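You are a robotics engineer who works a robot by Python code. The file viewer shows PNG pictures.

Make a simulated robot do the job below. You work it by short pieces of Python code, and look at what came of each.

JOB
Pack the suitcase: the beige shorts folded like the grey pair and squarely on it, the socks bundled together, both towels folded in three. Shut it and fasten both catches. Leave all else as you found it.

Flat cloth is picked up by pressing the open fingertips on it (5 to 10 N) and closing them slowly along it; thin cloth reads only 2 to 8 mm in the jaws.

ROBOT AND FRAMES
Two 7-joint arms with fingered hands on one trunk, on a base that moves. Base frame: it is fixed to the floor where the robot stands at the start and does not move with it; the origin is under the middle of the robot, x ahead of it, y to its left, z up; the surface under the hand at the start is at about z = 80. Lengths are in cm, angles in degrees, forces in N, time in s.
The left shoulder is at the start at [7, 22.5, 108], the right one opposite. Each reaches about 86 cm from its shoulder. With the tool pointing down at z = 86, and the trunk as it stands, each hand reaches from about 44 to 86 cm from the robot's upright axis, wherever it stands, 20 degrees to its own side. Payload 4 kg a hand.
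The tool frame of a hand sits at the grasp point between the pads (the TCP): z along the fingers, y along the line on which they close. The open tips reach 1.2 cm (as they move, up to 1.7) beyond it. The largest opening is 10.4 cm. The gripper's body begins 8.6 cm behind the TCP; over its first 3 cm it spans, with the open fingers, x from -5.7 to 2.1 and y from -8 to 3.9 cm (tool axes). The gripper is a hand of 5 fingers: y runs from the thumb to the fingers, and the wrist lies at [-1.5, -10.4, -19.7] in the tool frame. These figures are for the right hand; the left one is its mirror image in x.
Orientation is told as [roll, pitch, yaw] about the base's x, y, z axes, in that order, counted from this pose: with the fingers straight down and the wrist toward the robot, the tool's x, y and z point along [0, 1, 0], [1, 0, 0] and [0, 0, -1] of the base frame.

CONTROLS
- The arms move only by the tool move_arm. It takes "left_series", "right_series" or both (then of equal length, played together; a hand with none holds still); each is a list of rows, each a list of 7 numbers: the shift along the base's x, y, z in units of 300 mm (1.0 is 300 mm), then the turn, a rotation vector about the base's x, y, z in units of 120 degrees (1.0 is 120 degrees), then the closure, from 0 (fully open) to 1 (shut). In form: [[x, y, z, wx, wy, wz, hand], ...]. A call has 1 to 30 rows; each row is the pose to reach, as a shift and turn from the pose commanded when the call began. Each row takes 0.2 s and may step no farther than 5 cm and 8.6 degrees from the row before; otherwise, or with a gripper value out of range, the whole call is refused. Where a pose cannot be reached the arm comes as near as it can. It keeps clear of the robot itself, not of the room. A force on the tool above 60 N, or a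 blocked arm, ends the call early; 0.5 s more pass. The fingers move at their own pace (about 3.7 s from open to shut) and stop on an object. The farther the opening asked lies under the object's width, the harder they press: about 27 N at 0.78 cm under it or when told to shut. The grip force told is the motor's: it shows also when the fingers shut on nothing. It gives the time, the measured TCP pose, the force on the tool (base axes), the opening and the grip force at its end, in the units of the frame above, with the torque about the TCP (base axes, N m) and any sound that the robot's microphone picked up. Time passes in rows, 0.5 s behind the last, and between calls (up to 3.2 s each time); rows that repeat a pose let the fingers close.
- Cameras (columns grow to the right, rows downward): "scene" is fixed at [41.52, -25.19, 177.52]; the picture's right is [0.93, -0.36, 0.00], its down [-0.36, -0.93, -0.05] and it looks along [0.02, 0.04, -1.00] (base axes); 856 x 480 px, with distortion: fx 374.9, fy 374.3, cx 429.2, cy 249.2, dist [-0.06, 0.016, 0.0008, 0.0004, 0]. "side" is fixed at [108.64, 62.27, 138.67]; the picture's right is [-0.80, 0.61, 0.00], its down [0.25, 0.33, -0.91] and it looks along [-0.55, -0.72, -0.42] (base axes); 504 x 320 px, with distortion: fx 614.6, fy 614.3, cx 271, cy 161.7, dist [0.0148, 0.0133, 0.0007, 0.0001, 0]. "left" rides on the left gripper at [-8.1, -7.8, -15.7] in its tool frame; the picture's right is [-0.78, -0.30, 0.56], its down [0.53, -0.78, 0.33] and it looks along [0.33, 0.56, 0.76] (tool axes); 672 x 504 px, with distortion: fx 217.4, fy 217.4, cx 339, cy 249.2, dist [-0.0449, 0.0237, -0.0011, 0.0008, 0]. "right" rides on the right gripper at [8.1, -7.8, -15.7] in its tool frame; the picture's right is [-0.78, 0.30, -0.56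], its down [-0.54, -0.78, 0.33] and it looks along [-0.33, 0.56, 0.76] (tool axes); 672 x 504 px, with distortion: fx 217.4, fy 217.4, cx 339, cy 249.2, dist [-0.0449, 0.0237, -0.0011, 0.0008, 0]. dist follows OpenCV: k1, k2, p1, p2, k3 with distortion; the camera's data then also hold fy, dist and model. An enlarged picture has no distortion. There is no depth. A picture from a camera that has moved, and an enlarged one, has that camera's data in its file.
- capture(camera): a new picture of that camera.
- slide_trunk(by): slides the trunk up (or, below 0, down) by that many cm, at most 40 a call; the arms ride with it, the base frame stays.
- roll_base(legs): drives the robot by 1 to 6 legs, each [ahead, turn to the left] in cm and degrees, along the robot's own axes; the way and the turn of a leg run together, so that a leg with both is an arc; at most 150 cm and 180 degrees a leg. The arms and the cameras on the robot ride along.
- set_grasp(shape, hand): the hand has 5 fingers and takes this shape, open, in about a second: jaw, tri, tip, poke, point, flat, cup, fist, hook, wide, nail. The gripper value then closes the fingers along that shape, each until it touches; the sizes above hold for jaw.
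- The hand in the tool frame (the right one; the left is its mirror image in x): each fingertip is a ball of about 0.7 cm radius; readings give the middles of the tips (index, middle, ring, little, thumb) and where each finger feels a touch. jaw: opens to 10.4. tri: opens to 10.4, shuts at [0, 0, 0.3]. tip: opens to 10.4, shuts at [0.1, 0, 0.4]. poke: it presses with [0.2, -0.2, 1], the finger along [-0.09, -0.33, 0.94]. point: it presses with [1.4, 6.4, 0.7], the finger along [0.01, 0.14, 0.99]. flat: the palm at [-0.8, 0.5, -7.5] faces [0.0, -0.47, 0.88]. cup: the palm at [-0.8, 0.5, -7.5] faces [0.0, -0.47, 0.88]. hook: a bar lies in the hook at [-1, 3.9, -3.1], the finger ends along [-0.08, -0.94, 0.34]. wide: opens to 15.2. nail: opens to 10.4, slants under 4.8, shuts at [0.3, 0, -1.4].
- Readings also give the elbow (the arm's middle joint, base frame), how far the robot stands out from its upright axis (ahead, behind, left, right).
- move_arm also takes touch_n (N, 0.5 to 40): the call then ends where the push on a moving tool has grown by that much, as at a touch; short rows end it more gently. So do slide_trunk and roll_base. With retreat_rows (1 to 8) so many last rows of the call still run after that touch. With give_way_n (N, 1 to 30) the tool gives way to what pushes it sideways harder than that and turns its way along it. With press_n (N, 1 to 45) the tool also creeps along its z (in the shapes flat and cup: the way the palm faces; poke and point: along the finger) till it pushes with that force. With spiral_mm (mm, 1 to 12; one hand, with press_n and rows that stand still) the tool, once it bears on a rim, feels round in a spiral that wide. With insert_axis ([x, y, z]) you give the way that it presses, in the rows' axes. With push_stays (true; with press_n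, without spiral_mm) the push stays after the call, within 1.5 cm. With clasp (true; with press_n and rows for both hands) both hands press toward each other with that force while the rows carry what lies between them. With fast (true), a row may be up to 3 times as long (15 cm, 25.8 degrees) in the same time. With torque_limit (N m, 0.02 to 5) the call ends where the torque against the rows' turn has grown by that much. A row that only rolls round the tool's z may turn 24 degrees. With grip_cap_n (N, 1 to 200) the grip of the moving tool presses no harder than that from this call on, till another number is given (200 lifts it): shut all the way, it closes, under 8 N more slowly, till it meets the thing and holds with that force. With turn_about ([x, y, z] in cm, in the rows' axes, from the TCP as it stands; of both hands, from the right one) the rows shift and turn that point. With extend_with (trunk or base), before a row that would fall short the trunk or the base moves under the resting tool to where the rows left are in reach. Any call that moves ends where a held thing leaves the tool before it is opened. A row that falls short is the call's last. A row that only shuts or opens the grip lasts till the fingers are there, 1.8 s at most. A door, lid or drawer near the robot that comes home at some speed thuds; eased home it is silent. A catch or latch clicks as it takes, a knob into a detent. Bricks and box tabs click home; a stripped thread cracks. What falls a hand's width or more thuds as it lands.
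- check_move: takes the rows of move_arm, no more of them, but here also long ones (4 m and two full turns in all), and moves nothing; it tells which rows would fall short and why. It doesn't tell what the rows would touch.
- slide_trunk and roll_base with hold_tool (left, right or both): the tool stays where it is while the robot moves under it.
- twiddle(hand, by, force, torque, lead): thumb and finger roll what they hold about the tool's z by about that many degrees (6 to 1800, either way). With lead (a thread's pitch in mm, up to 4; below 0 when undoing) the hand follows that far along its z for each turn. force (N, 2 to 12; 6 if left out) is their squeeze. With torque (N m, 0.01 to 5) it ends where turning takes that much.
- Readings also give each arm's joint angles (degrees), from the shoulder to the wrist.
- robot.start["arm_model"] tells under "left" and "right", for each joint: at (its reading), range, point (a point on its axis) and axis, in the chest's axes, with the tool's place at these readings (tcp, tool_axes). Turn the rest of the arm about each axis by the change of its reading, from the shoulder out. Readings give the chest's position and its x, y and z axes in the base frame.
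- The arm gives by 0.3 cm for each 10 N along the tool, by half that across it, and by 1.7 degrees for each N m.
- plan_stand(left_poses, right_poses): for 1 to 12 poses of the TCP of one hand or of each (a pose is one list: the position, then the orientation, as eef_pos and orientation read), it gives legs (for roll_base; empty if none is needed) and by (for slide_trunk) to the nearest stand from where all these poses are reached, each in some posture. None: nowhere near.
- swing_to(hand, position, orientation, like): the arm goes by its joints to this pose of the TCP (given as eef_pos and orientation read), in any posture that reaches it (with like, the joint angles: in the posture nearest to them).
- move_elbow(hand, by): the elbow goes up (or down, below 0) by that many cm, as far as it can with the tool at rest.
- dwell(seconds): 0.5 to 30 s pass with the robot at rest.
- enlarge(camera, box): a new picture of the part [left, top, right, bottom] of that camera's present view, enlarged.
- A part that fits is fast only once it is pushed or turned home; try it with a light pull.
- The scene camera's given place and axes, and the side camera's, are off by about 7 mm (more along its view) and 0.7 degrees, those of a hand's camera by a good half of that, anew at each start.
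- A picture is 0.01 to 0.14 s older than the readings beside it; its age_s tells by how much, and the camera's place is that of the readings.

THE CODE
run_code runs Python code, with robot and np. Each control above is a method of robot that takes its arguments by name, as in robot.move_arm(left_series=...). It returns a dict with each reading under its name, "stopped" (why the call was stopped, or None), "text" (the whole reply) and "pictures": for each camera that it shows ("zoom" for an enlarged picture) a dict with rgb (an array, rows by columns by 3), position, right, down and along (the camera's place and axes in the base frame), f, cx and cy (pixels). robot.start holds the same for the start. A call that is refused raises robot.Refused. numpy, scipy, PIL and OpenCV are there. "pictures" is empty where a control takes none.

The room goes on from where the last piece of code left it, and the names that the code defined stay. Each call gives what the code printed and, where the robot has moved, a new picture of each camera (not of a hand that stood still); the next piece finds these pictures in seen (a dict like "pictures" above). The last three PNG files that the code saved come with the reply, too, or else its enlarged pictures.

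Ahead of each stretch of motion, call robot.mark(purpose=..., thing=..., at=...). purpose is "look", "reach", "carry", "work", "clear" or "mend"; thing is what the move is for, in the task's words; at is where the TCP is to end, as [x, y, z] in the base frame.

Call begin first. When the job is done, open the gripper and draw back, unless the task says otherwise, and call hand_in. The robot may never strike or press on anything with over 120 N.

Request:
begin()

```text
The code runs in /workdir/runs/start0.
time_s: 0.0
left_eef_pos: [59.17, -1.9, 102.38]
left_orientation: [0.0, 0.0, 0.0]
left_force: [0.0, 0.0, 0.0]
left_wrist_torque: [0.0, 0.0, 0.0]
left_finger_gap: 10.36
left_gripper_force: 0.1
left_shape: jaw
left_fingertips: [[-0.55, 5.82, 0.22], [1.11, 5.91, 0.47], [2.81, 6.07, -0.01], [4.3, 5.7, -1.91], [0.04, -5.88, 0.27]]
left_joint angles: [94.6, 11.6, -70.8, 85.8, 57.2, -97.9, 66.5]
left_elbow: [39.6, 27.2, 111.2]
right_eef_pos: [37.8, -47.92, 96.77]
right_orientation: [0.1, 0.0, 0.1]
right_force: [0.0, 0.0, 0.0]
right_wrist_torque: [0.0, 0.0, 0.0]
right_finger_gap: 10.36
right_gripper_force: 0.0
right_shape: jaw
right_fingertips: [[0.54, 5.82, 0.3], [-1.08, 5.9, 0.37], [-2.84, 5.9, 0.03], [-4.31, 5.64, -1.94], [-0.04, -5.88, 0.26]]
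right_joint angles: [40.7, 124.0, -44.5, 121.5, 107.4, -41.7, 8.3]
right_elbow: [-3.2, -50.7, 122.0]
trunk travel left (down, up): [-57.5, 36.5]
robot x, y, heading: [0.06, -0.03, -0.1]
stands out: [67.0, 27.0, 34.0, 58.0]
chest position: [0.01, -0.03, 107.95]
chest axes: [[1.0, 0.0, -0.0001], [0.0, 1.0, 0.0002], [0.0001, -0.0002, 1.0]]
at 0 s; pictures: scene, right, left, side
```

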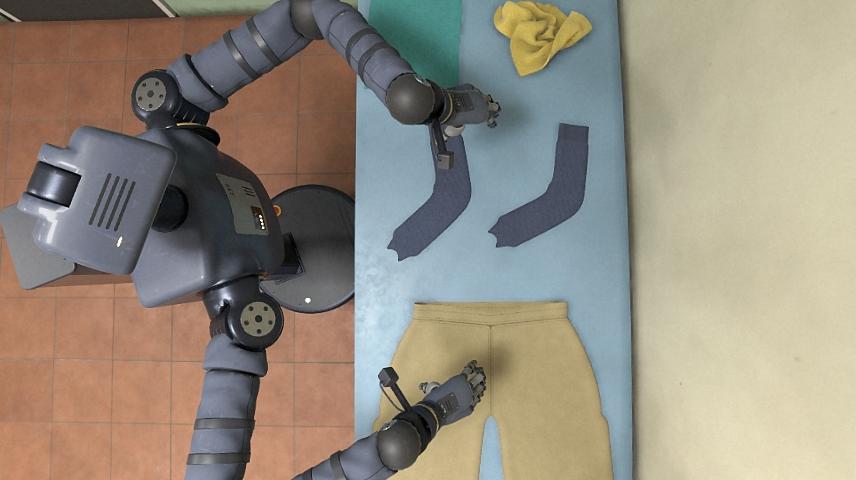

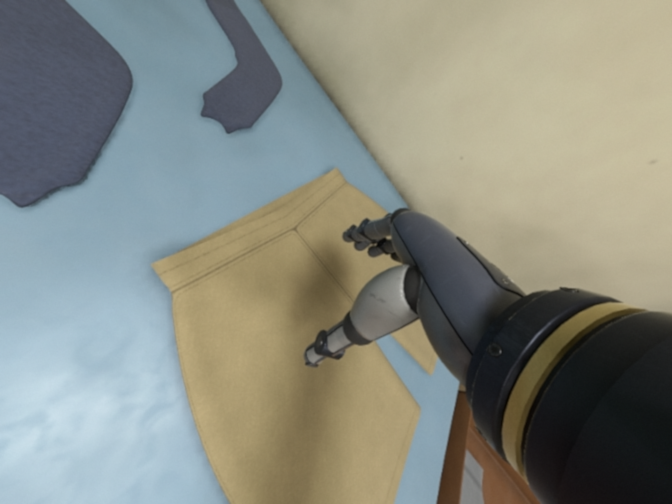

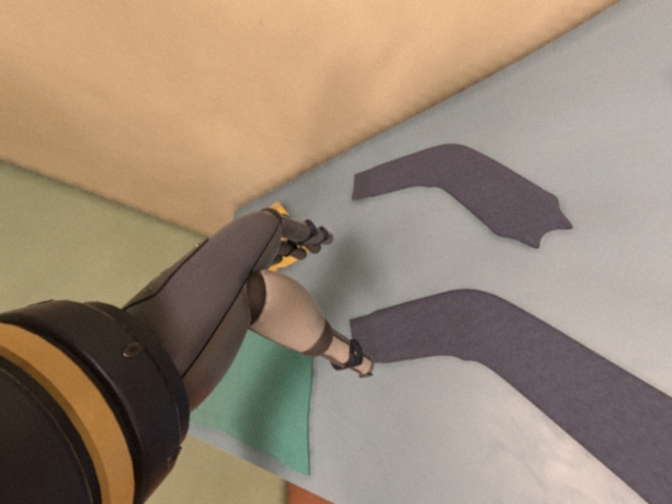

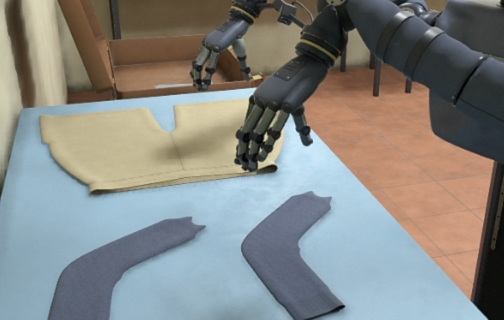

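```python
import numpy as np, cv2, json
from PIL import Image
print(robot.start.keys())
for k,v in robot.start['pictures'].items():
    print(k,{a:(b if a!='rgb' else b.shape) for a,b in v.items()})
print(robot.start['arm_model'])
print(robot.start['text'])
r=robot.enlarge(camera='side',box=[0,0,330,140])
Image.fromarray(r['pictures']['zoom']['rgb']).save('a.png')
print({a:(b if a!='rgb' else b.shape) for a,b in r['pictures']['zoom'].items()})
r=robot.enlarge(camera='scene',box=[340,0,660,240])
Image.fromarray(r['pictures']['zoom']['rgb']).save('b.png')
r=robot.enlarge(camera='scene',box=[340,240,660,480])
Image.fromarray(r['pictures']['zoom']['rgb']).save('c.png')
```

```text
dict_keys(['stopped', 'text', 'time_s', 'left_eef_pos', 'left_orientation', 'left_force', 'left_wrist_torque', 'left_finger_gap', 'left_gripper_force', 'left_shape', 'left_fingertips', 'left_joint angles', 'left_elbow', 'right_eef_pos', 'right_orientation', 'right_force', 'right_wrist_torque', 'right_finger_gap', 'right_gripper_force', 'right_shape', 'right_fingertips', 'right_joint angles', 'right_elbow', 'trunk travel left (down, up)', 'robot x, y, heading', 'stands out', 'chest position', 'chest axes', 'pictures', 'arm_model'])
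scene {'position': array([ 41.52, -25.19, 177.52]), 'right': array([ 0.9345, -0.3561,  0.    ]), 'down': array([-0.3557, -0.9335, -0.0458]), 'along': array([ 0.0163,  0.0428, -0.9989]), 'f': 374.9, 'cx': 429.2, 'cy': 249.2, 'fy': 374.3, 'dist': array([-0.06  ,  0.016 ,  0.0008,  0.0004,  0.    ]), 'model': 'radial', 'age_s': 0.031, 'rgb': (480, 856, 3)}
right {'position': array([ 29.96, -39.77, 112.53]), 'right': array([ 0.2966, -0.7765,  0.556 ]), 'down': array([-0.7758, -0.5354, -0.334 ]), 'along': array([ 0.557 , -0.3323, -0.7611]), 'f': 217.4, 'cx': 339.0, 'cy': 249.2, 'fy': 217.4, 'dist': array([-0.0449,  0.0237, -0.0011,  0.0008,  0.    ]), 'model': 'radial', 'age_s': 0.048, 'rgb': (504, 672, 3)}
left {'position': array([ 51.35, -10.05, 118.1 ]), 'right': array([-0.2963, -0.7761, -0.5568]), 'down': array([-0.7758,  0.5356, -0.3337]), 'along': array([ 0.5571,  0.3331, -0.7607]), 'f': 217.4, 'cx': 339.0, 'cy': 249.2, 'fy': 217.4, 'dist': array([-0.0449,  0.0237, -0.0011,  0.0008,  0.    ]), 'model': 'radial', 'age_s': 0.049, 'rgb': (504, 672, 3)}
side {'position': array([108.64,  62.27, 138.67]), 'right': array([-0.7954,  0.6061,  0.    ]), 'down': array([ 0.2537,  0.333 , -0.9082]), 'along': array([-0.5504, -0.7223, -0.4186]), 'f': 614.6, 'cx': 271.0, 'cy': 161.7, 'fy': 614.3, 'dist': array([0.0148, 0.0133, 0.0007, 0.0001, 0.    ]), 'model': 'radial', 'age_s': 0.048, 'rgb': (320, 504, 3)}
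{'left': {'at': [94.57, 11.56, -70.76, 85.8, 57.2, -97.87, 66.46], 'range': [[-66.0, 170.0], [-23.0, 147.0], [-147.0, 147.0], [2.0, 144.0], [-164.0, 164.0], [-115.0, 115.0], [-172.0, 172.0]], 'point': [[6.99, 15.52, 0.0], [6.99, 22.52, 0.0], [16.65, 24.5, 0.78], [39.54, 27.28, 3.27], [43.78, 18.81, 6.83], [48.7, -0.33, 14.18], [52.01, -0.33, 9.78]], 'axis': [[0.0, -1.0, 0.0002], [-0.0797, 0.0002, 0.9968], [-0.9766, -0.2004, -0.0781], [0.1411, -0.323, -0.9358], [-0.2333, 0.9078, -0.3485], [-0.7323, -0.3998, -0.5512], [-0.6017, 0.001, 0.7987]], 'slides': [False, False, False, False, False, False, False], 'tcp': [59.14, -1.85, -5.55], 'tool_axes': [[0.0002, 1.0, -0.0011], [1.0, -0.0002, -0.0001], [-0.0001, -0.0011, -1.0]]}, 'right': {'at': [40.69, 124.0, -44.53, 121.46, 107.42, -41.69, 8.3], 'range': [[-66.0, 170.0], [-23.0, 147.0], [-147.0, 147.0], [2.0, 144.0], [-164.0, 164.0], [-115.0, 115.0], [-172.0, 172.0]], 'point': [[6.99, -15.48, 0.01], [6.99, -22.48, 0.01], [3.38, -30.69, 4.21], [-3.21, -50.62, 14.06], [6.8, -51.47, 12.81], [27.34, -49.4, 8.59], [30.65, -49.39, 4.19]], 'axis': [[0.0, -1.0, 0.0002], [-0.7581, -0.0001, -0.6521], [-0.3647, -0.8289, 0.4241], [0.1462, 0.3989, 0.9053], [0.9747, 0.0981, -0.2006], [0.1173, -0.9893, 0.0862], [0.6015, 0.0017, -0.7989]], 'slides': [False, False, False, False, False, False, False], 'tcp': [37.78, -47.87, -11.14], 'tool_axes': [[-0.002, 1.0, 0.0007], [1.0, 0.002, -0.0004], [-0.0004, 0.0007, -1.0]]}}
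time_s: 0.0
left_eef_pos: [59.17, -1.9, 102.38]
left_orientation: [0.0, 0.0, 0.0]
left_force: [0.0, 0.0, 0.0]
left_wrist_torque: [0.0, 0.0, 0.0]
left_finger_gap: 10.36
left_gripper_force: 0.1
left_shape: jaw
left_fingertips: [[-0.55, 5.82, 0.22], [1.11, 5.91, 0.47], [2.81, 6.07, -0.01], [4.3, 5.7, -1.91], [0.04, -5.88, 0.27]]
left_joint angles: [94.6, 11.6, -70.8, 85.8, 57.2, -97.9, 66.5]
left_elbow: [39.6, 27.2, 111.2]
right_eef_pos: [37.8, -47.92, 96.77]
right_orientation: [0.1, 0.0, 0.1]
right_force: [0.0, 0.0, 0.0]
right_wrist_torque: [0.0, 0.0, 0.0]
right_finger_gap: 10.36
right_gripper_force: 0.0
right_shape: jaw
right_fingertips: [[0.54, 5.82, 0.3], [-1.08, 5.9, 0.37], [-2.84, 5.9, 0.03], [-4.31, 5.64, -1.94], [-0.04, -5.88, 0.26]]
right_joint angles: [40.7, 124.0, -44.5, 121.5, 107.4, -41.7, 8.3]
right_elbow: [-3.2, -50.7, 122.0]
trunk travel left (down, up): [-57.5, 36.5]
robot x, y, heading: [0.06, -0.03, -0.1]
stands out: [67.0, 27.0, 34.0, 58.0]
chest position: [0.01, -0.03, 107.95]
chest axes: [[1.0, 0.0, -0.0001], [0.0, 1.0, 0.0002], [0.0001, -0.0002, 1.0]]
{'position': array([108.64,  62.27, 138.67]), 'right': array([-0.7954,  0.6061,  0.    ]), 'down': array([ 0.2537,  0.333 , -0.9082]), 'along': array([-0.5504, -0.7223, -0.4186]), 'f': 941.0, 'cx': 413.5, 'cy': 262.1, 'age_s': 0.048, 'rgb': (319, 504, 3)}
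at 0 s; pictures: a.png, b.png, c.png
```

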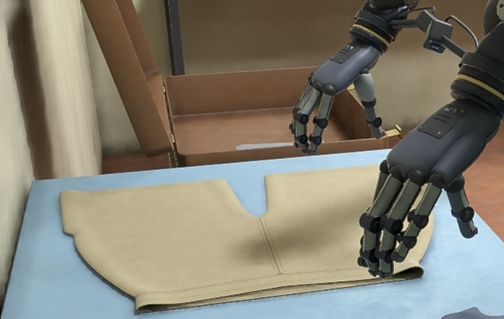

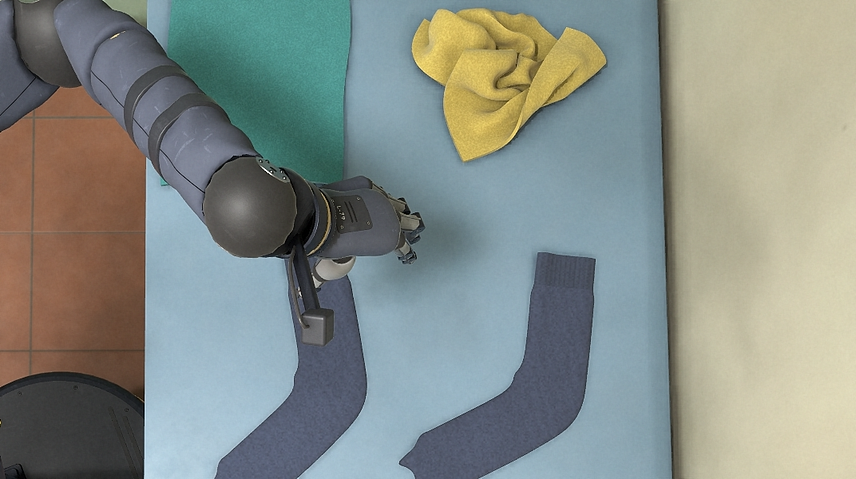

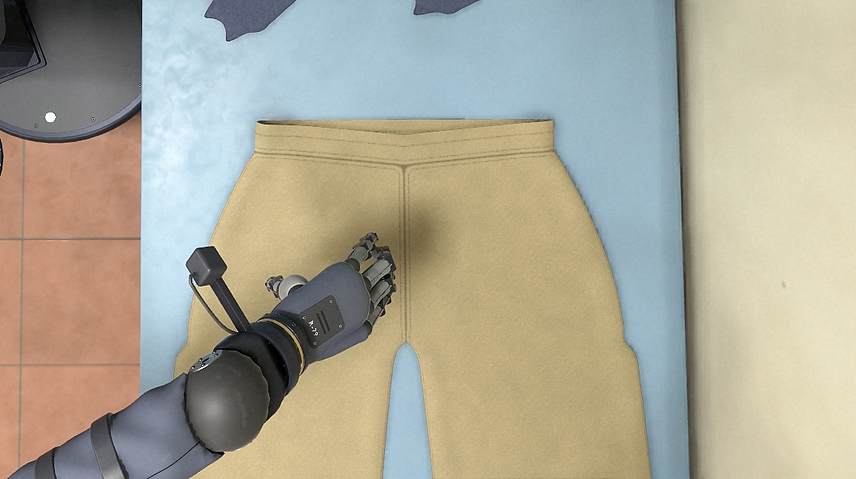

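```python
from scipy.spatial.transform import Rotation as Rot
def Kd(p):
    K=np.array([[p['f'],0,p['cx']],[0,p.get('fy',p['f']),p['cy']],[0,0,1.]])
    d=np.array(p.get('dist',np.zeros(5)),float)
    return K,d
def ray(p,px):
    K,d=Kd(p)
    px=np.array(px,float).reshape(-1,1,2)
    n=cv2.undistortPointsIter(px,K,d,None,None,(cv2.TERM_CRITERIA_COUNT|cv2.TERM_CRITERIA_EPS,60,1e-9)).reshape(-1,2)
    return n[:,:1]*p['right']+n[:,1:]*p['down']+p['along']
def hit(p,px,z=80):
    r=ray(p,px); t=(z-p['position'][2])/r[:,2]
    return (p['position']+r*t[:,None]).squeeze()
def proj(p,P):
    P=np.array(P,float).reshape(-1,3)-p['position']
    c=np.stack([P@p['right'],P@p['down'],P@p['along']],1)
    K,d=Kd(p)
    zz=np.where(c[:,2]>1e-3,c[:,2],1e-3)
    x=c[:,0]/zz;y=c[:,1]/zz
    r2=x*x+y*y
    k=1+d[0]*r2+d[1]*r2*r2+d[4]*r2**3
    xd=x*k+2*d[2]*x*y+d[3]*(r2+2*x*x); yd=y*k+d[2]*(r2+2*y*y)+2*d[3]*x*y
    o=np.stack([K[0,0]*xd+K[0,2],K[1,1]*yd+K[1,2]],1)
    o[c[:,2]<=1e-3]=-1e4
    return o
def tri(obs):
    A=np.zeros((3,3));b=np.zeros(3);L=[]
    for p,px in obs:
        r=ray(p,px)[0];r/=np.linalg.norm(r);M=np.eye(3)-np.outer(r,r);A+=M;b+=M@p['position'];L.append((M,p['position']))
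    X=np.linalg.solve(A,b)
    return X,[round(float(np.linalg.norm(M@(X-c))),2) for M,c in L]
P0=robot.start['pictures']
sc=P0['scene']
for px in [(355,20),(355,240),(354,400),(616,10),(628,240),(633,470)]:
    print(px,hit(sc,px))
# table height through triangulation
print(tri([(sc,(415,303)),(P0['right'],(152,264))]))
print(tri([(sc,(567,302)),(P0['right'],(336,168)),(P0['side'],(89,187))]))
print(tri([(sc,(560,124)),(P0['left'],(352,199))]))
print(tri([(sc,(488,232)),(P0['left'],(540,247)),(P0['side'],(205,227))]))
```

```text
(355, 20) [46.5392223  45.30218398 80.        ]
(355, 240) [ 25.84567789 -11.84873143  80.        ]
(354, 400) [ 11.02095934 -50.60083372  80.        ]
(616, 10) [115.45736112  22.91749201  80.        ]
(628, 240) [ 93.18579946 -37.45345123  80.        ]
(633, 470) [ 72.32411437 -94.10342484  80.        ]
(array([ 35.17036775, -32.59747121,  84.00306925]), [0.24, 0.24])
(array([ 70.9831051 , -46.09589222,  82.22095669]), [0.16, 0.94, 0.79])
(array([86.5308708 , -2.39005262, 82.9317757 ]), [0.32, 0.32])
(array([ 59.35221331, -22.10631312,  80.70564794]), [0.44, 0.43, 0.16])
at 0 s; pictures: none, as the robot has not moved
```

```python
TH=np.radians(-20.4)
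U=np.array([np.cos(TH),np.sin(TH),0]);V=np.array([-np.sin(TH),np.cos(TH),0]);Z=np.array([0,0,1.])
RT=np.stack([U,V,Z],1)
def W(u,v=None,z=None):
    if v is None: return RT@np.array(u,float)
    return RT@np.array([u,v,z],float)
def T(P): return np.array(P,float)@RT
def ortho(p,u0,u1,v0,v1,z=80,s=6,grid=10,name=None,marks=()):
    us=np.arange(u0,u1,1/s);vs=np.arange(v1,v0,-1/s)
    uu,vv=np.meshgrid(us,vs)
    P=uu.reshape(-1,1)*U+vv.reshape(-1,1)*V+z*Z
    px=proj(p,P).astype(np.float32).reshape(len(vs),len(us),2)
    im=cv2.remap(np.ascontiguousarray(p['rgb']),px[...,0],px[...,1],cv2.INTER_CUBIC)
    if grid:
        ov=im.copy()
        for u in np.arange(np.ceil(u0/grid)*grid,u1,grid):
            x=int(round((u-u0)*s));cv2.line(ov,(x,0),(x,im.shape[0]),(255,255,255),1)
        for v in np.arange(np.ceil(v0/grid)*grid,v1,grid):
            y=int(round((v1-v)*s));cv2.line(ov,(0,y),(im.shape[1],y),(255,255,255),1)
        im=cv2.addWeighted(im,0.72,ov,0.28,0)
        for u in np.arange(np.ceil(u0/grid)*grid,u1,grid):
            x=int(round((u-u0)*s));cv2.putText(im,'%g'%u,(x+2,12),cv2.FONT_HERSHEY_SIMPLEX,0.4,(255,0,0),1)
        for v in np.arange(np.ceil(v0/grid)*grid,v1,grid):
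            y=int(round((v1-v)*s));cv2.putText(im,'%g'%v,(2,y-2),cv2.FONT_HERSHEY_SIMPLEX,0.4,(255,0,0),1)
    for m in marks:
        cv2.circle(im,(int(round((m[0]-u0)*s)),int(round((v1-m[1])*s))),3,(255,0,0),-1)
    if name: Image.fromarray(im).save(name)
    return im
a=ortho(sc,10,120,-130,110,s=4)
b=ortho(P0['side'],10,120,-130,110,s=4)
Image.fromarray(np.hstack([a,b])).save('a.png')
a=ortho(P0['left'],10,120,-130,110,s=4)
b=ortho(P0['right'],10,120,-130,110,s=4)
Image.fromarray(np.hstack([a,b])).save('b.png')
r=robot.enlarge(camera='side',box=[60,0,280,120])
zs=r['pictures']['zoom']
Image.fromarray(zs['rgb']).resize((1008,638),Image.LANCZOS).save('c.png')
```

```text
at 0 s; pictures: a.png, b.png, c.png
```

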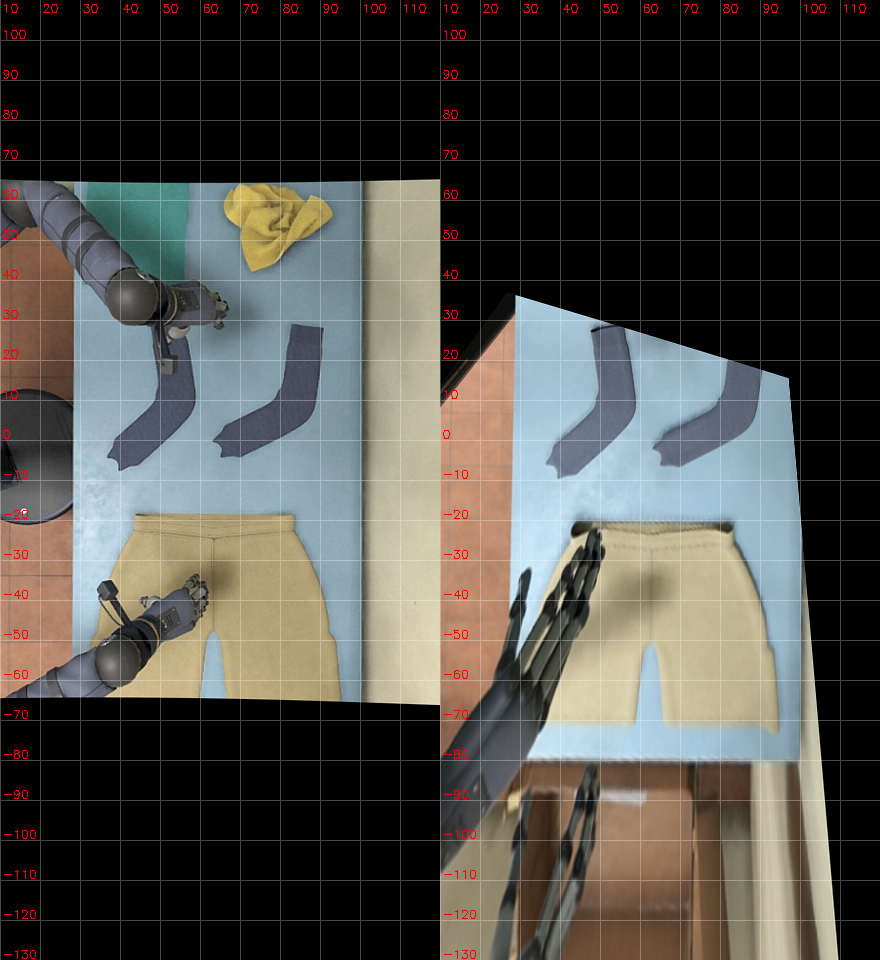

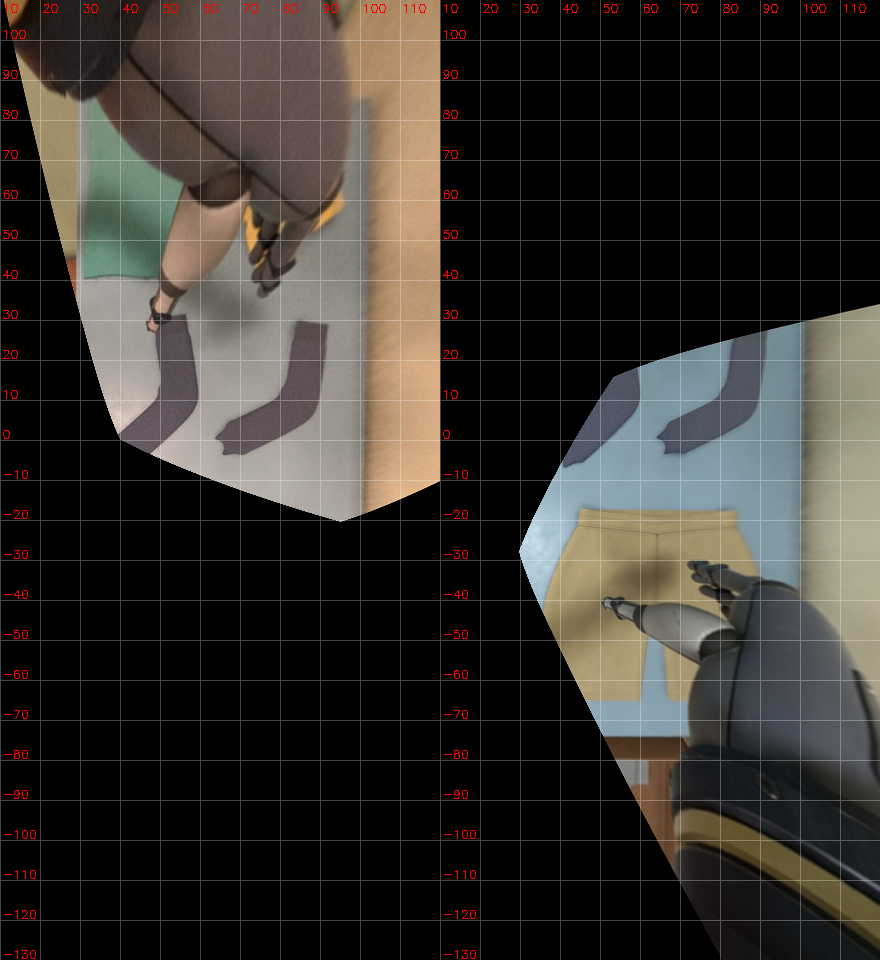

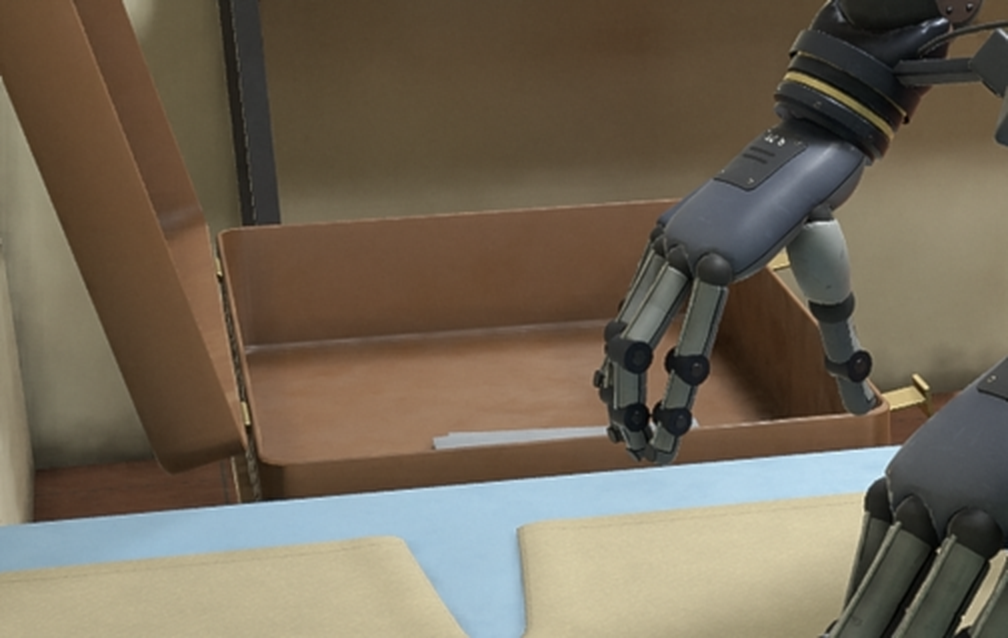

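```python
import time
from scipy.optimize import least_squares
AM=robot.start['arm_model']
def fk(h,q,full=False):
    m=AM[h];R=np.eye(3);t=np.zeros(3);pts=[]
    for i in range(7):
        a=np.array(m['axis'][i]);a=a/np.linalg.norm(a);p=np.array(m['point'][i])
        pts.append(R@p+t)
        Ri=Rot.from_rotvec(a*np.radians(q[i]-m['at'][i])).as_matrix()
        t=t+R@(p-Ri@p);R=R@Ri
    P=R@np.array(m['tcp'])+t;A=R@np.array(m['tool_axes']).T
    return (P,A,pts) if full else (P,A)
R0=np.array([[0,1,0],[1,0,0],[0,0,-1.]]).T
def ori2R(o): return Rot.from_euler('xyz',o,degrees=True).as_matrix()@R0
def R2ori(R): return Rot.from_matrix(R@R0.T).as_euler('xyz',degrees=True)
for h in ['left','right']:
    P,A,pts=fk(h,AM[h]['at'],True)
    print(h,P,[np.round(p,1) for p in pts])
    print(np.linalg.norm(pts[3]-pts[1]),np.linalg.norm(pts[5]-pts[3]),np.linalg.norm(P-pts[5]))
    print(fk(h,[0,0,0,0,0,0,0],True))
print([x for x in dir(robot) if not x.startswith('_')])
r=robot.enlarge(camera='right',box=[400,340,600,504]);Image.fromarray(r['pictures']['zoom']['rgb']).save('a.png')
zr=r['pictures']['zoom']
r=robot.enlarge(camera='side',box=[280,0,504,200]);Image.fromarray(r['pictures']['zoom']['rgb']).resize((1008,638),Image.LANCZOS).save('b.png')
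r=robot.enlarge(camera='scene',box=[180,120,440,380]);Image.fromarray(r['pictures']['zoom']['rgb']).save('c.png')
```

```text
left [59.14 -1.85 -5.55] [array([ 7. , 15.5,  0. ]), array([ 7. , 22.5,  0. ]), array([16.6, 24.5,  0.8]), array([39.5, 27.3,  3.3]), array([43.8, 18.8,  6.8]), array([48.7, -0.3, 14.2]), array([52. , -0.3,  9.8])]
33.058327241407724 31.0684051731015 22.373575932335893
(array([  3.47093294,  20.99181925, -86.04476719]), array([[-8.69663808e-05,  7.98678575e-01, -6.01758081e-01],
       [ 1.00000059e+00, -8.49790303e-05, -2.57474391e-04],
       [-2.56826315e-04, -6.01757905e-01, -7.98679138e-01]]), [array([ 6.99, 15.52,  0.  ]), array([ 6.99139555e+00,  2.25199997e+01, -1.51154774e-03]), array([ 6.9996368 , 22.51559291, -9.89313996]), array([  9.00131683,  22.50860509, -32.99884982]), array([  7.00177877,  22.50375688, -42.91822097]), array([  7.00661116,  22.50076962, -64.00301331]), array([  7.00027602,  22.49808311, -69.50901482])])
right [ 37.78 -47.87 -11.14] [array([  7. , -15.5,   0. ]), array([  7. , -22.5,   0. ]), array([  3.4, -30.7,   4.2]), array([ -3.2, -50.6,  14.1]), array([  6.8, -51.5,  12.8]), array([ 27.3, -49.4,   8.6]), array([ 30.6, -49.4,   4.2])]
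33.065119083408725 31.059810044493187 22.37425752958073
(array([  3.48686342, -21.00052642, -86.03500783]), array([[ 2.49027342e-04,  7.98732777e-01, -6.01687155e-01],
       [ 1.00000218e+00, -3.60167105e-04, -6.30636253e-05],
       [-2.67549375e-04, -6.01689274e-01, -7.98732254e-01]]), [array([ 6.990e+00, -1.548e+01,  1.000e-02]), array([ 6.98908725e+00, -2.24799999e+01,  1.03384526e-02]), array([  6.99230755, -22.48091378,  -9.89300385]), array([  8.99188891, -22.49132552, -32.99402257]), array([  6.99689236, -22.48663833, -42.91899445]), array([  7.00831538, -22.49112762, -63.98994007]), array([  7.00701653, -22.49198377, -69.49595475])])
['Refused', 'start']
at 0 s; pictures: a.png, b.png, c.png
```

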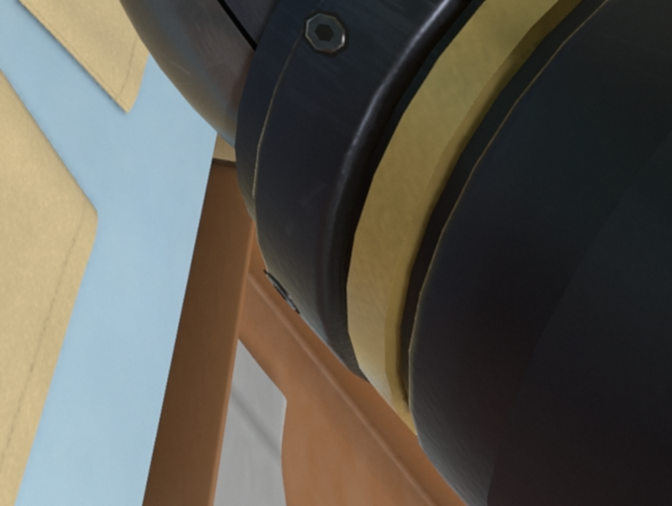

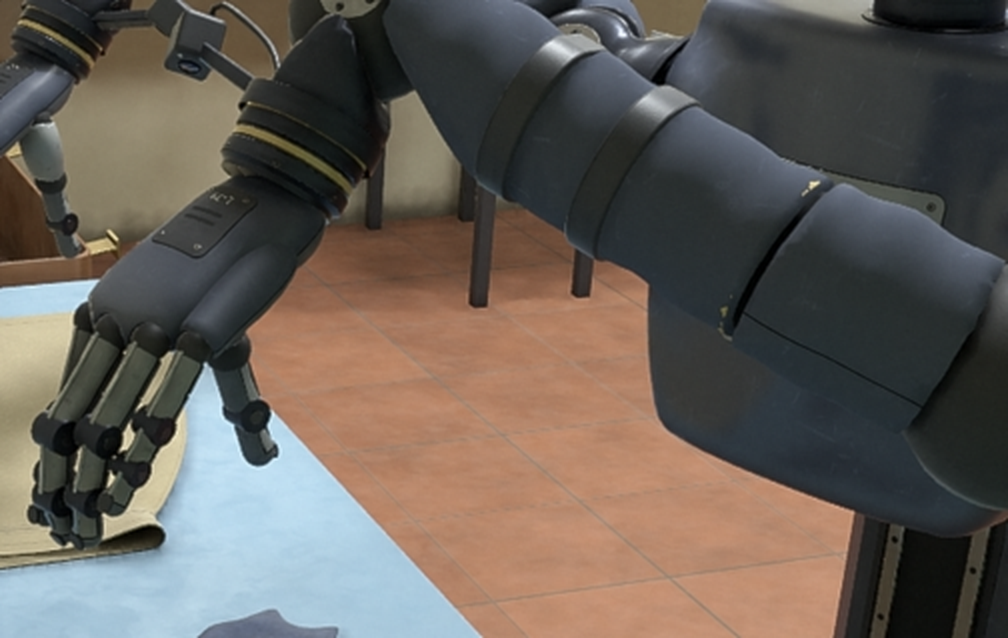

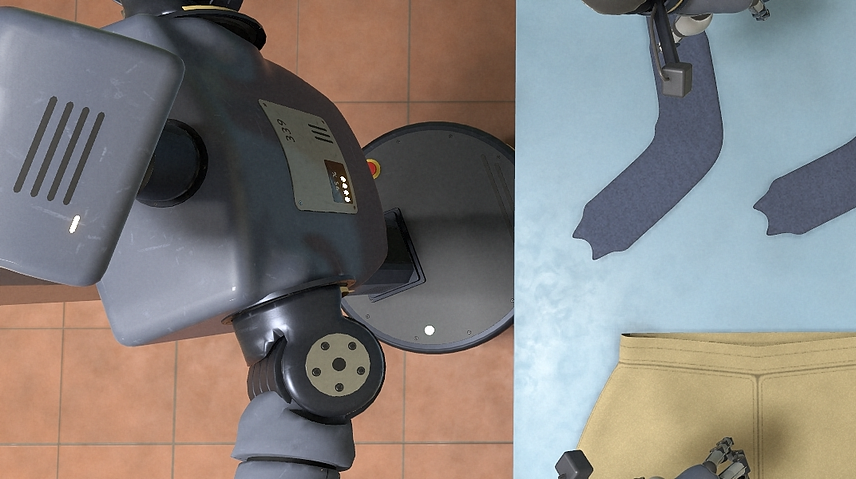

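```python
sd=P0['side']
for px in [(376,97),(408,93),(343,72),(371,69),(330,76),(400,63)]:
    print(px,T(hit(sd,px,0)).round(1))
# base disc
for zz in (15,25,35):
    print(zz,T(hit(sc,[(305,185),(310,313),(355,215),(355,290),(263,285)],zz)).round(1))
ortho(sd,-150,120,-260,60,z=0,s=2.5,grid=20,name='a.png')
```

```text
(376, 97) [-108.9 -273.6    0. ]
(408, 93) [-134.5 -275.     0. ]
(343, 72) [-110.9 -336.9    0. ]
(371, 69) [-135.6 -338.1    0. ]
(330, 76) [ -97.  -329.8    0. ]
(400, 63) [-166.1 -347.2    0. ]
15 [[ -6.8  27.2  15. ]
 [ -4.2 -29.   15. ]
 [ 15.4  13.6  15. ]
 [ 15.5 -19.1  15. ]
 [-25.1 -16.8  15. ]]
25 [[ -3.5  24.9  25. ]
 [ -1.  -27.8  25. ]
 [ 17.4  12.2  25. ]
 [ 17.5 -18.5  25. ]
 [-20.6 -16.3  25. ]]
35 [[ -0.1  22.7  35. ]
 [  2.2 -26.6  35. ]
 [ 19.4  10.8  35. ]
 [ 19.4 -17.9  35. ]
 [-16.1 -15.8  35. ]]
at 0 s; pictures: a.png
```

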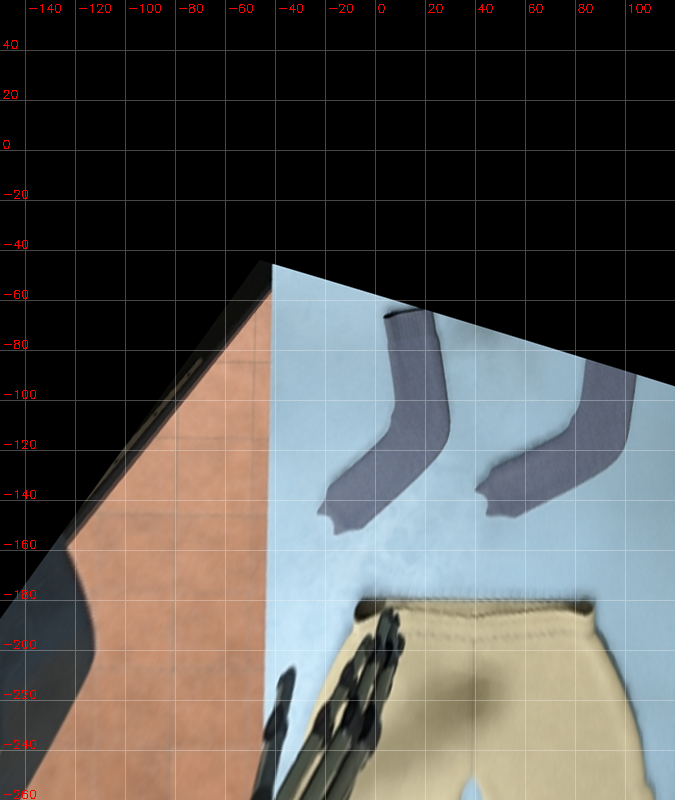

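```python
last=robot.start
def show(r):
    global last
    last=r
    s='t=%.1f stop=%s'%(r['time_s'],r['stopped'])
    for h in ['left','right']:
        if h+'_eef_pos' in r:
            Rm=RT.T@ori2R(r[h+'_orientation'])
            s+='\n %s T=%s oriT=%s F=%s gap=%s grip=%s q=%s'%(h,T(r[h+'_eef_pos']).round(1),R2ori(Rm).round(1),T(r[h+'_force']).round(1),r[h+'_finger_gap'],r[h+'_gripper_force'],r.get(h+'_joint angles'))
    b=r.get('robot x, y, heading')
    if b is not None: s+='\n base T=%s head=%.1f chest z=%s'%(T([b[0],b[1],0])[:2].round(1),b[2]-np.degrees(TH),r['chest position'][2])
    print(s)
    return r
robot.mark(purpose='reach',thing='beige shorts',at=list(W(45,-66,97)))
r=show(robot.roll_base(legs=[[0,-100]]))
print(r['text'])
```

```text
t=4.7 stop=None
 left T=[  9.5 -58.5 102.4] oriT=[  0.   0. -79.] F=[-1.7 -0.1  0.1] gap=10.36 grip=0.1 q=[94.6, 11.5, -70.7, 85.6, 57.2, -97.9, 66.4]
 right T=[-39.8 -46.3  96.8] oriT=[  0.1   0.1 -78.8] F=[ 0.1 -0.2 -0.4] gap=10.36 grip=0.2 q=[40.8, 124.0, -44.5, 121.4, 107.5, -41.8, 8.2]
 base T=[0.2 0.2] head=-78.9 chest z=107.95
time_s: 4.7
left_eef_pos: [-11.48, -58.13, 102.41]
left_orientation: [0.0, 0.0, -99.4]
left_force: [-1.6, 0.5, 0.1]
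left_wrist_torque: [-0.03, -0.09, 0.11]
left_finger_gap: 10.36
left_gripper_force: 0.1
left_shape: jaw
left_fingertips: [[-0.55, 5.82, 0.22], [1.11, 5.91, 0.47], [2.81, 6.07, -0.01], [4.3, 5.7, -1.91], [0.04, -5.88, 0.27]]
left_joint angles: [94.6, 11.5, -70.7, 85.6, 57.2, -97.9, 66.4]
left_elbow: [20.4, -43.5, 111.2]
right_eef_pos: [-53.41, -29.56, 96.8]
right_orientation: [0.1, 0.1, -99.2]
right_force: [0.0, -0.2, -0.4]
right_wrist_torque: [0.05, 0.15, 0.01]
right_finger_gap: 10.36
right_gripper_force: 0.2
right_shape: jaw
right_fingertips: [[0.54, 5.82, 0.3], [-1.08, 5.9, 0.37], [-2.84, 5.9, 0.03], [-4.31, 5.64, -1.94], [-0.04, -5.88, 0.26]]
right_joint angles: [40.8, 124.0, -44.5, 121.4, 107.5, -41.8, 8.2]
right_elbow: [-49.5, 11.4, 122.0]
trunk travel left (down, up): [-57.5, 36.5]
robot x, y, heading: [0.29, 0.15, -99.3]
stands out: [67.0, 27.0, 34.0, 58.0]
chest position: [-0.0, -0.05, 107.95]
chest axes: [[-0.1622, -0.9868, -0.0003], [0.9868, -0.1622, 0.0], [0.0, -0.0003, 1.0]]
at 5 s; pictures: scene, right, left, side
```

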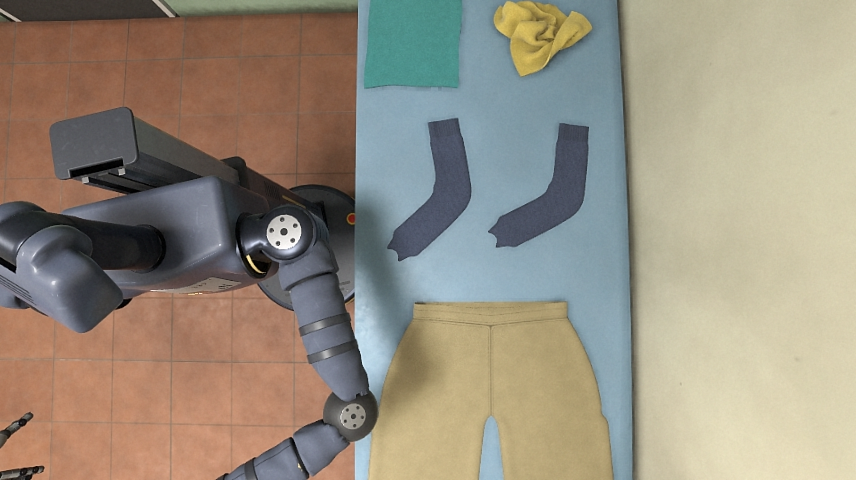

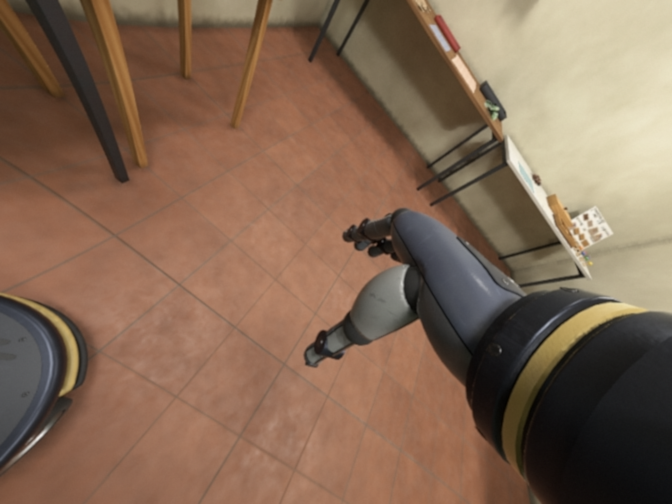

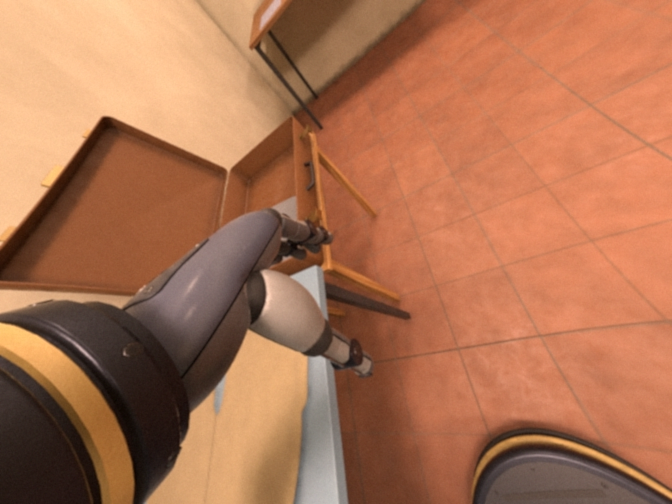

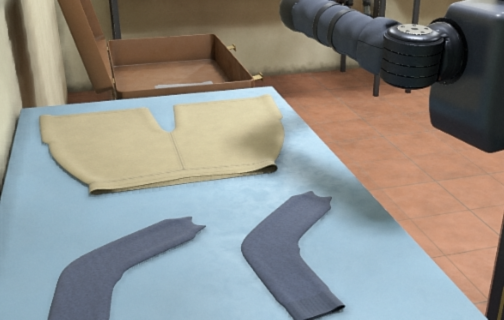

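```python
S1=dict(seen)
L,Rr=S1['left'],S1['right']
for a,b in [((408,316),(122,180)),((398,299),(143,165)),((375,215),(236,126))]:
    X,e=tri([(L,a),(Rr,b)]);print(T(X).round(1),e,T(hit(L,a,0)).round(1),T(hit(Rr,b,0)).round(1))
def zoom(cam,box,name=None,k=1):
    r=robot.enlarge(camera=cam,box=list(box));p=r['pictures']['zoom']
    if name:
        im=Image.fromarray(p['rgb'])
        if k!=1: im=im.resize((int(im.width*k),int(im.height*k)),Image.LANCZOS)
        im.save(name)
    return p
z1=zoom('left',[190,100,430,330],'a.png',1.5)
z2=zoom('side',[90,10,290,130],'b.png',2)
ortho(S1['scene'],20,110,-70,70,s=7,name='c.png')
```

```text
[ 32.8 -71.3   0.3] [0.03, 0.03] [ 32.9 -71.3   0. ] [ 33.  -71.3   0. ]
[ 35.1 -81.7   0.8] [0.58, 0.58] [ 35.6 -81.4   0. ] [ 35.4 -82.5   0. ]
[ 3.510e+01 -1.404e+02  1.000e-01] [0.55, 0.55] [  35.3 -139.8   -0. ] [  35.  -141.1    0. ]
at 5 s; pictures: a.png, b.png, c.png
```

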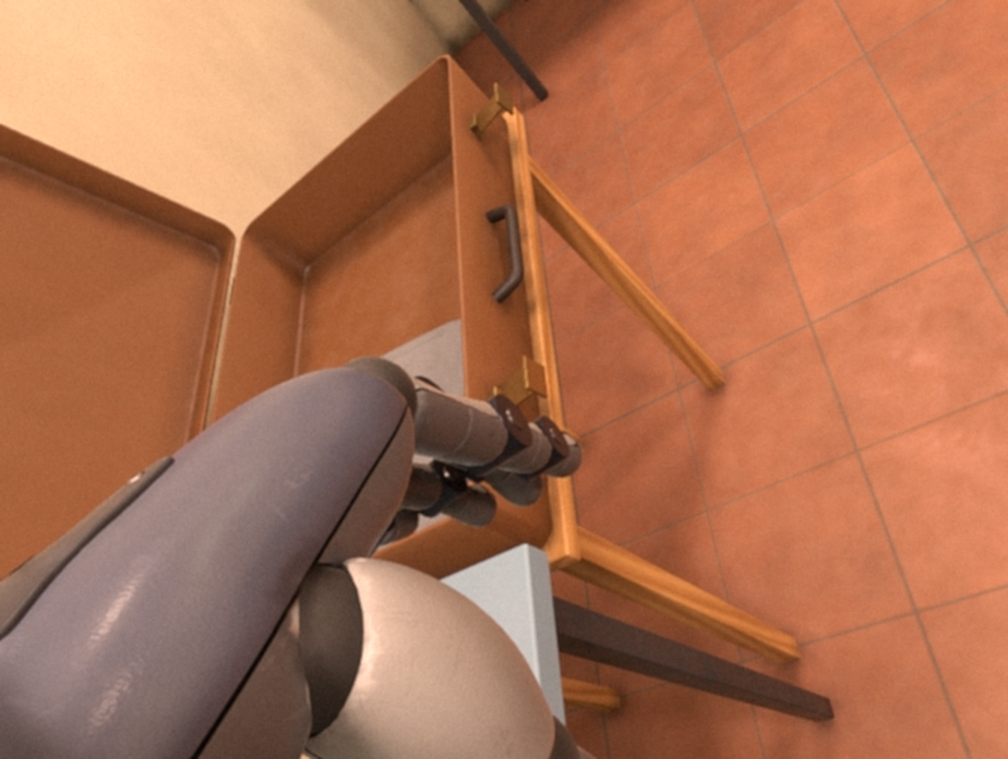

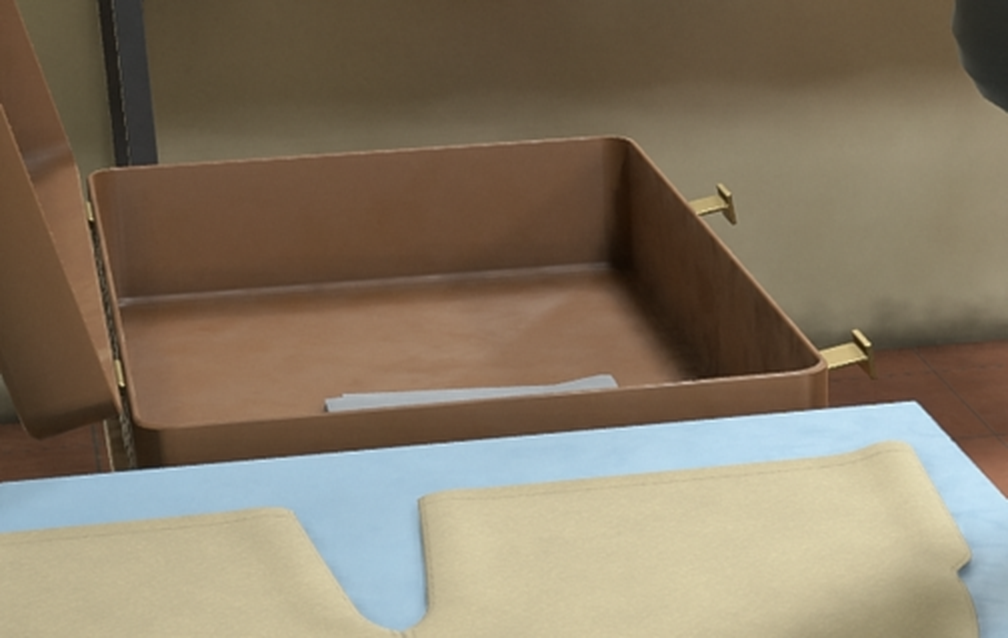

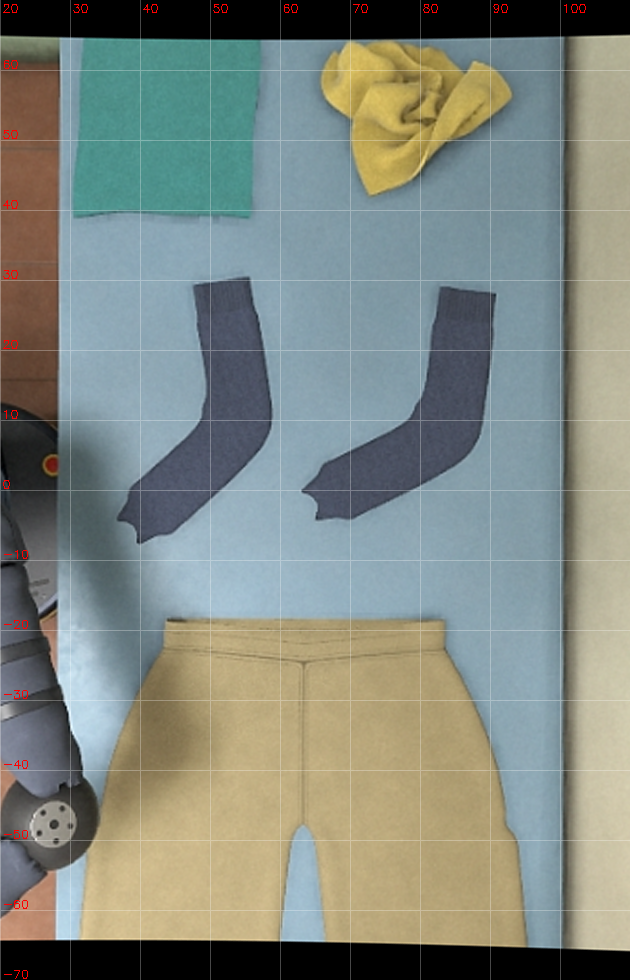

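```python
r=show(robot.roll_base(legs=[[43,0],[0,78.9]]))
```

```text
t=11.0 stop=None
 left T=[ 67.6 -44.7 102.4] oriT=[ 0.   0.  -0.1] F=[-0.  -0.2  0.7] gap=10.36 grip=0.2 q=[94.6, 11.4, -70.7, 85.6, 57.1, -97.9, 66.4]
 right T=[ 46.2 -90.6  96.8] oriT=[ 0.1  0.1 -0. ] F=[ 0.2 -1.9 -0.4] gap=10.36 grip=0.1 q=[40.8, 124.0, -44.5, 121.4, 107.4, -41.8, 8.3]
 base T=[  8.3 -43. ] head=-0.2 chest z=107.95
at 11 s; pictures: scene, right, left, side
```

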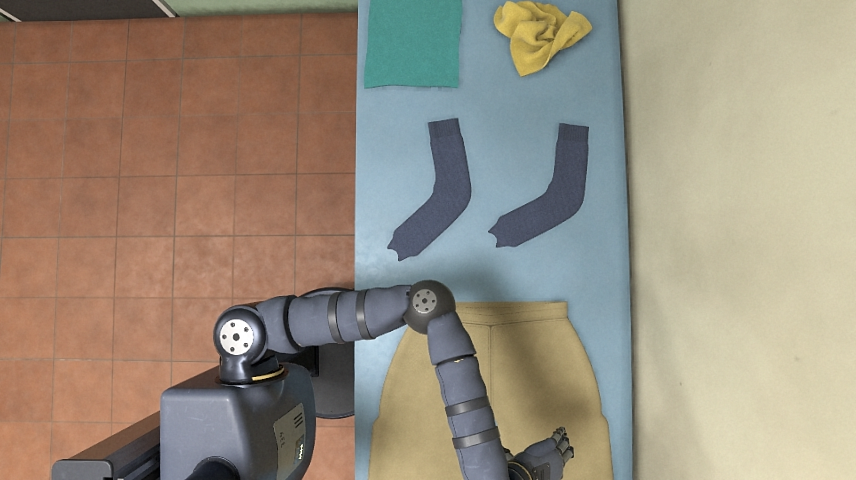

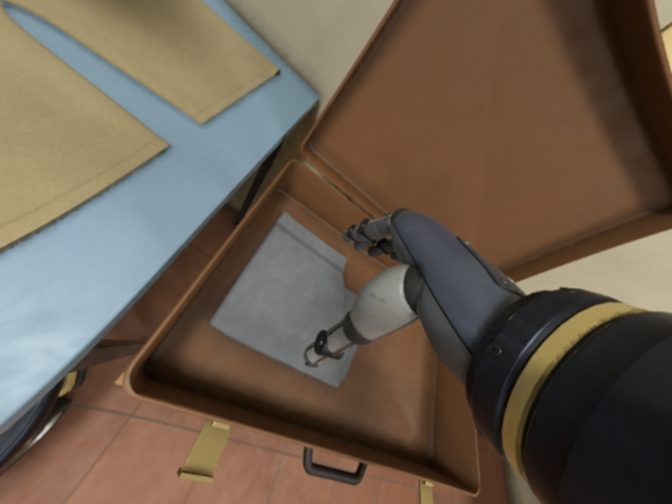

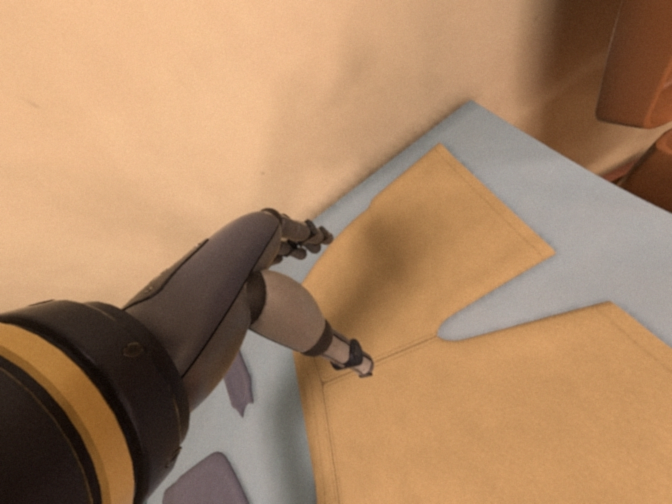

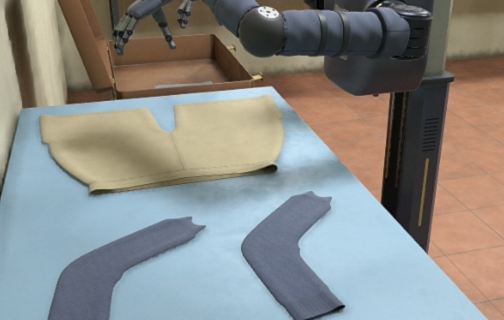

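```python
S2=dict(seen)
z3=zoom('right',[190,190,400,400],'a.png',1.6)
R2=S2['right'];L2=S2['left']
# rim corners, floor
print('rim corners')
X,e=tri([(R2,(478,494)),(z1,(447/1.5,57/1.5))]);print(T(X).round(1),e)
X,e=tri([(R2,(340,387)),(z1,(460/1.5,320/1.5))]);print('grey corner',T(X).round(1),e)
print('table corner',[ (T(a).round(1),b) for a,b in [tri([(R2,(319,97)),(L2,(470,101))])]])
print('hem corner',[ (T(a).round(1),b) for a,b in [tri([(R2,(279,70)),(L2,(441,144))]),tri([(R2,(200,124)),(L2,(555,253))]),tri([(R2,(170,146)),(L2,(610,302))])]])
a=ortho(R2,20,105,-150,-50,z=80,s=7)
Image.fromarray(a).save('b.png')
a=ortho(R2,25,80,-125,-75,z=69,s=14,grid=5,name='c.png')
```

```text
rim corners
[  32.6 -141.7   80.7] [0.34, 0.34]
grey corner [  40.7 -110.4   72.4] [0.08, 0.08]
table corner [(array([100.2, -75.6,  79.5]), [0.03, 0.03])]
hem corner [(array([ 94.3, -65.8,  80.7]), [0.01, 0.01]), (array([ 66.7, -65.4,  80.2]), [0.07, 0.07]), (array([ 59.8, -65.5,  80.2]), [0.22, 0.22])]
at 11 s; pictures: a.png, b.png, c.png
```

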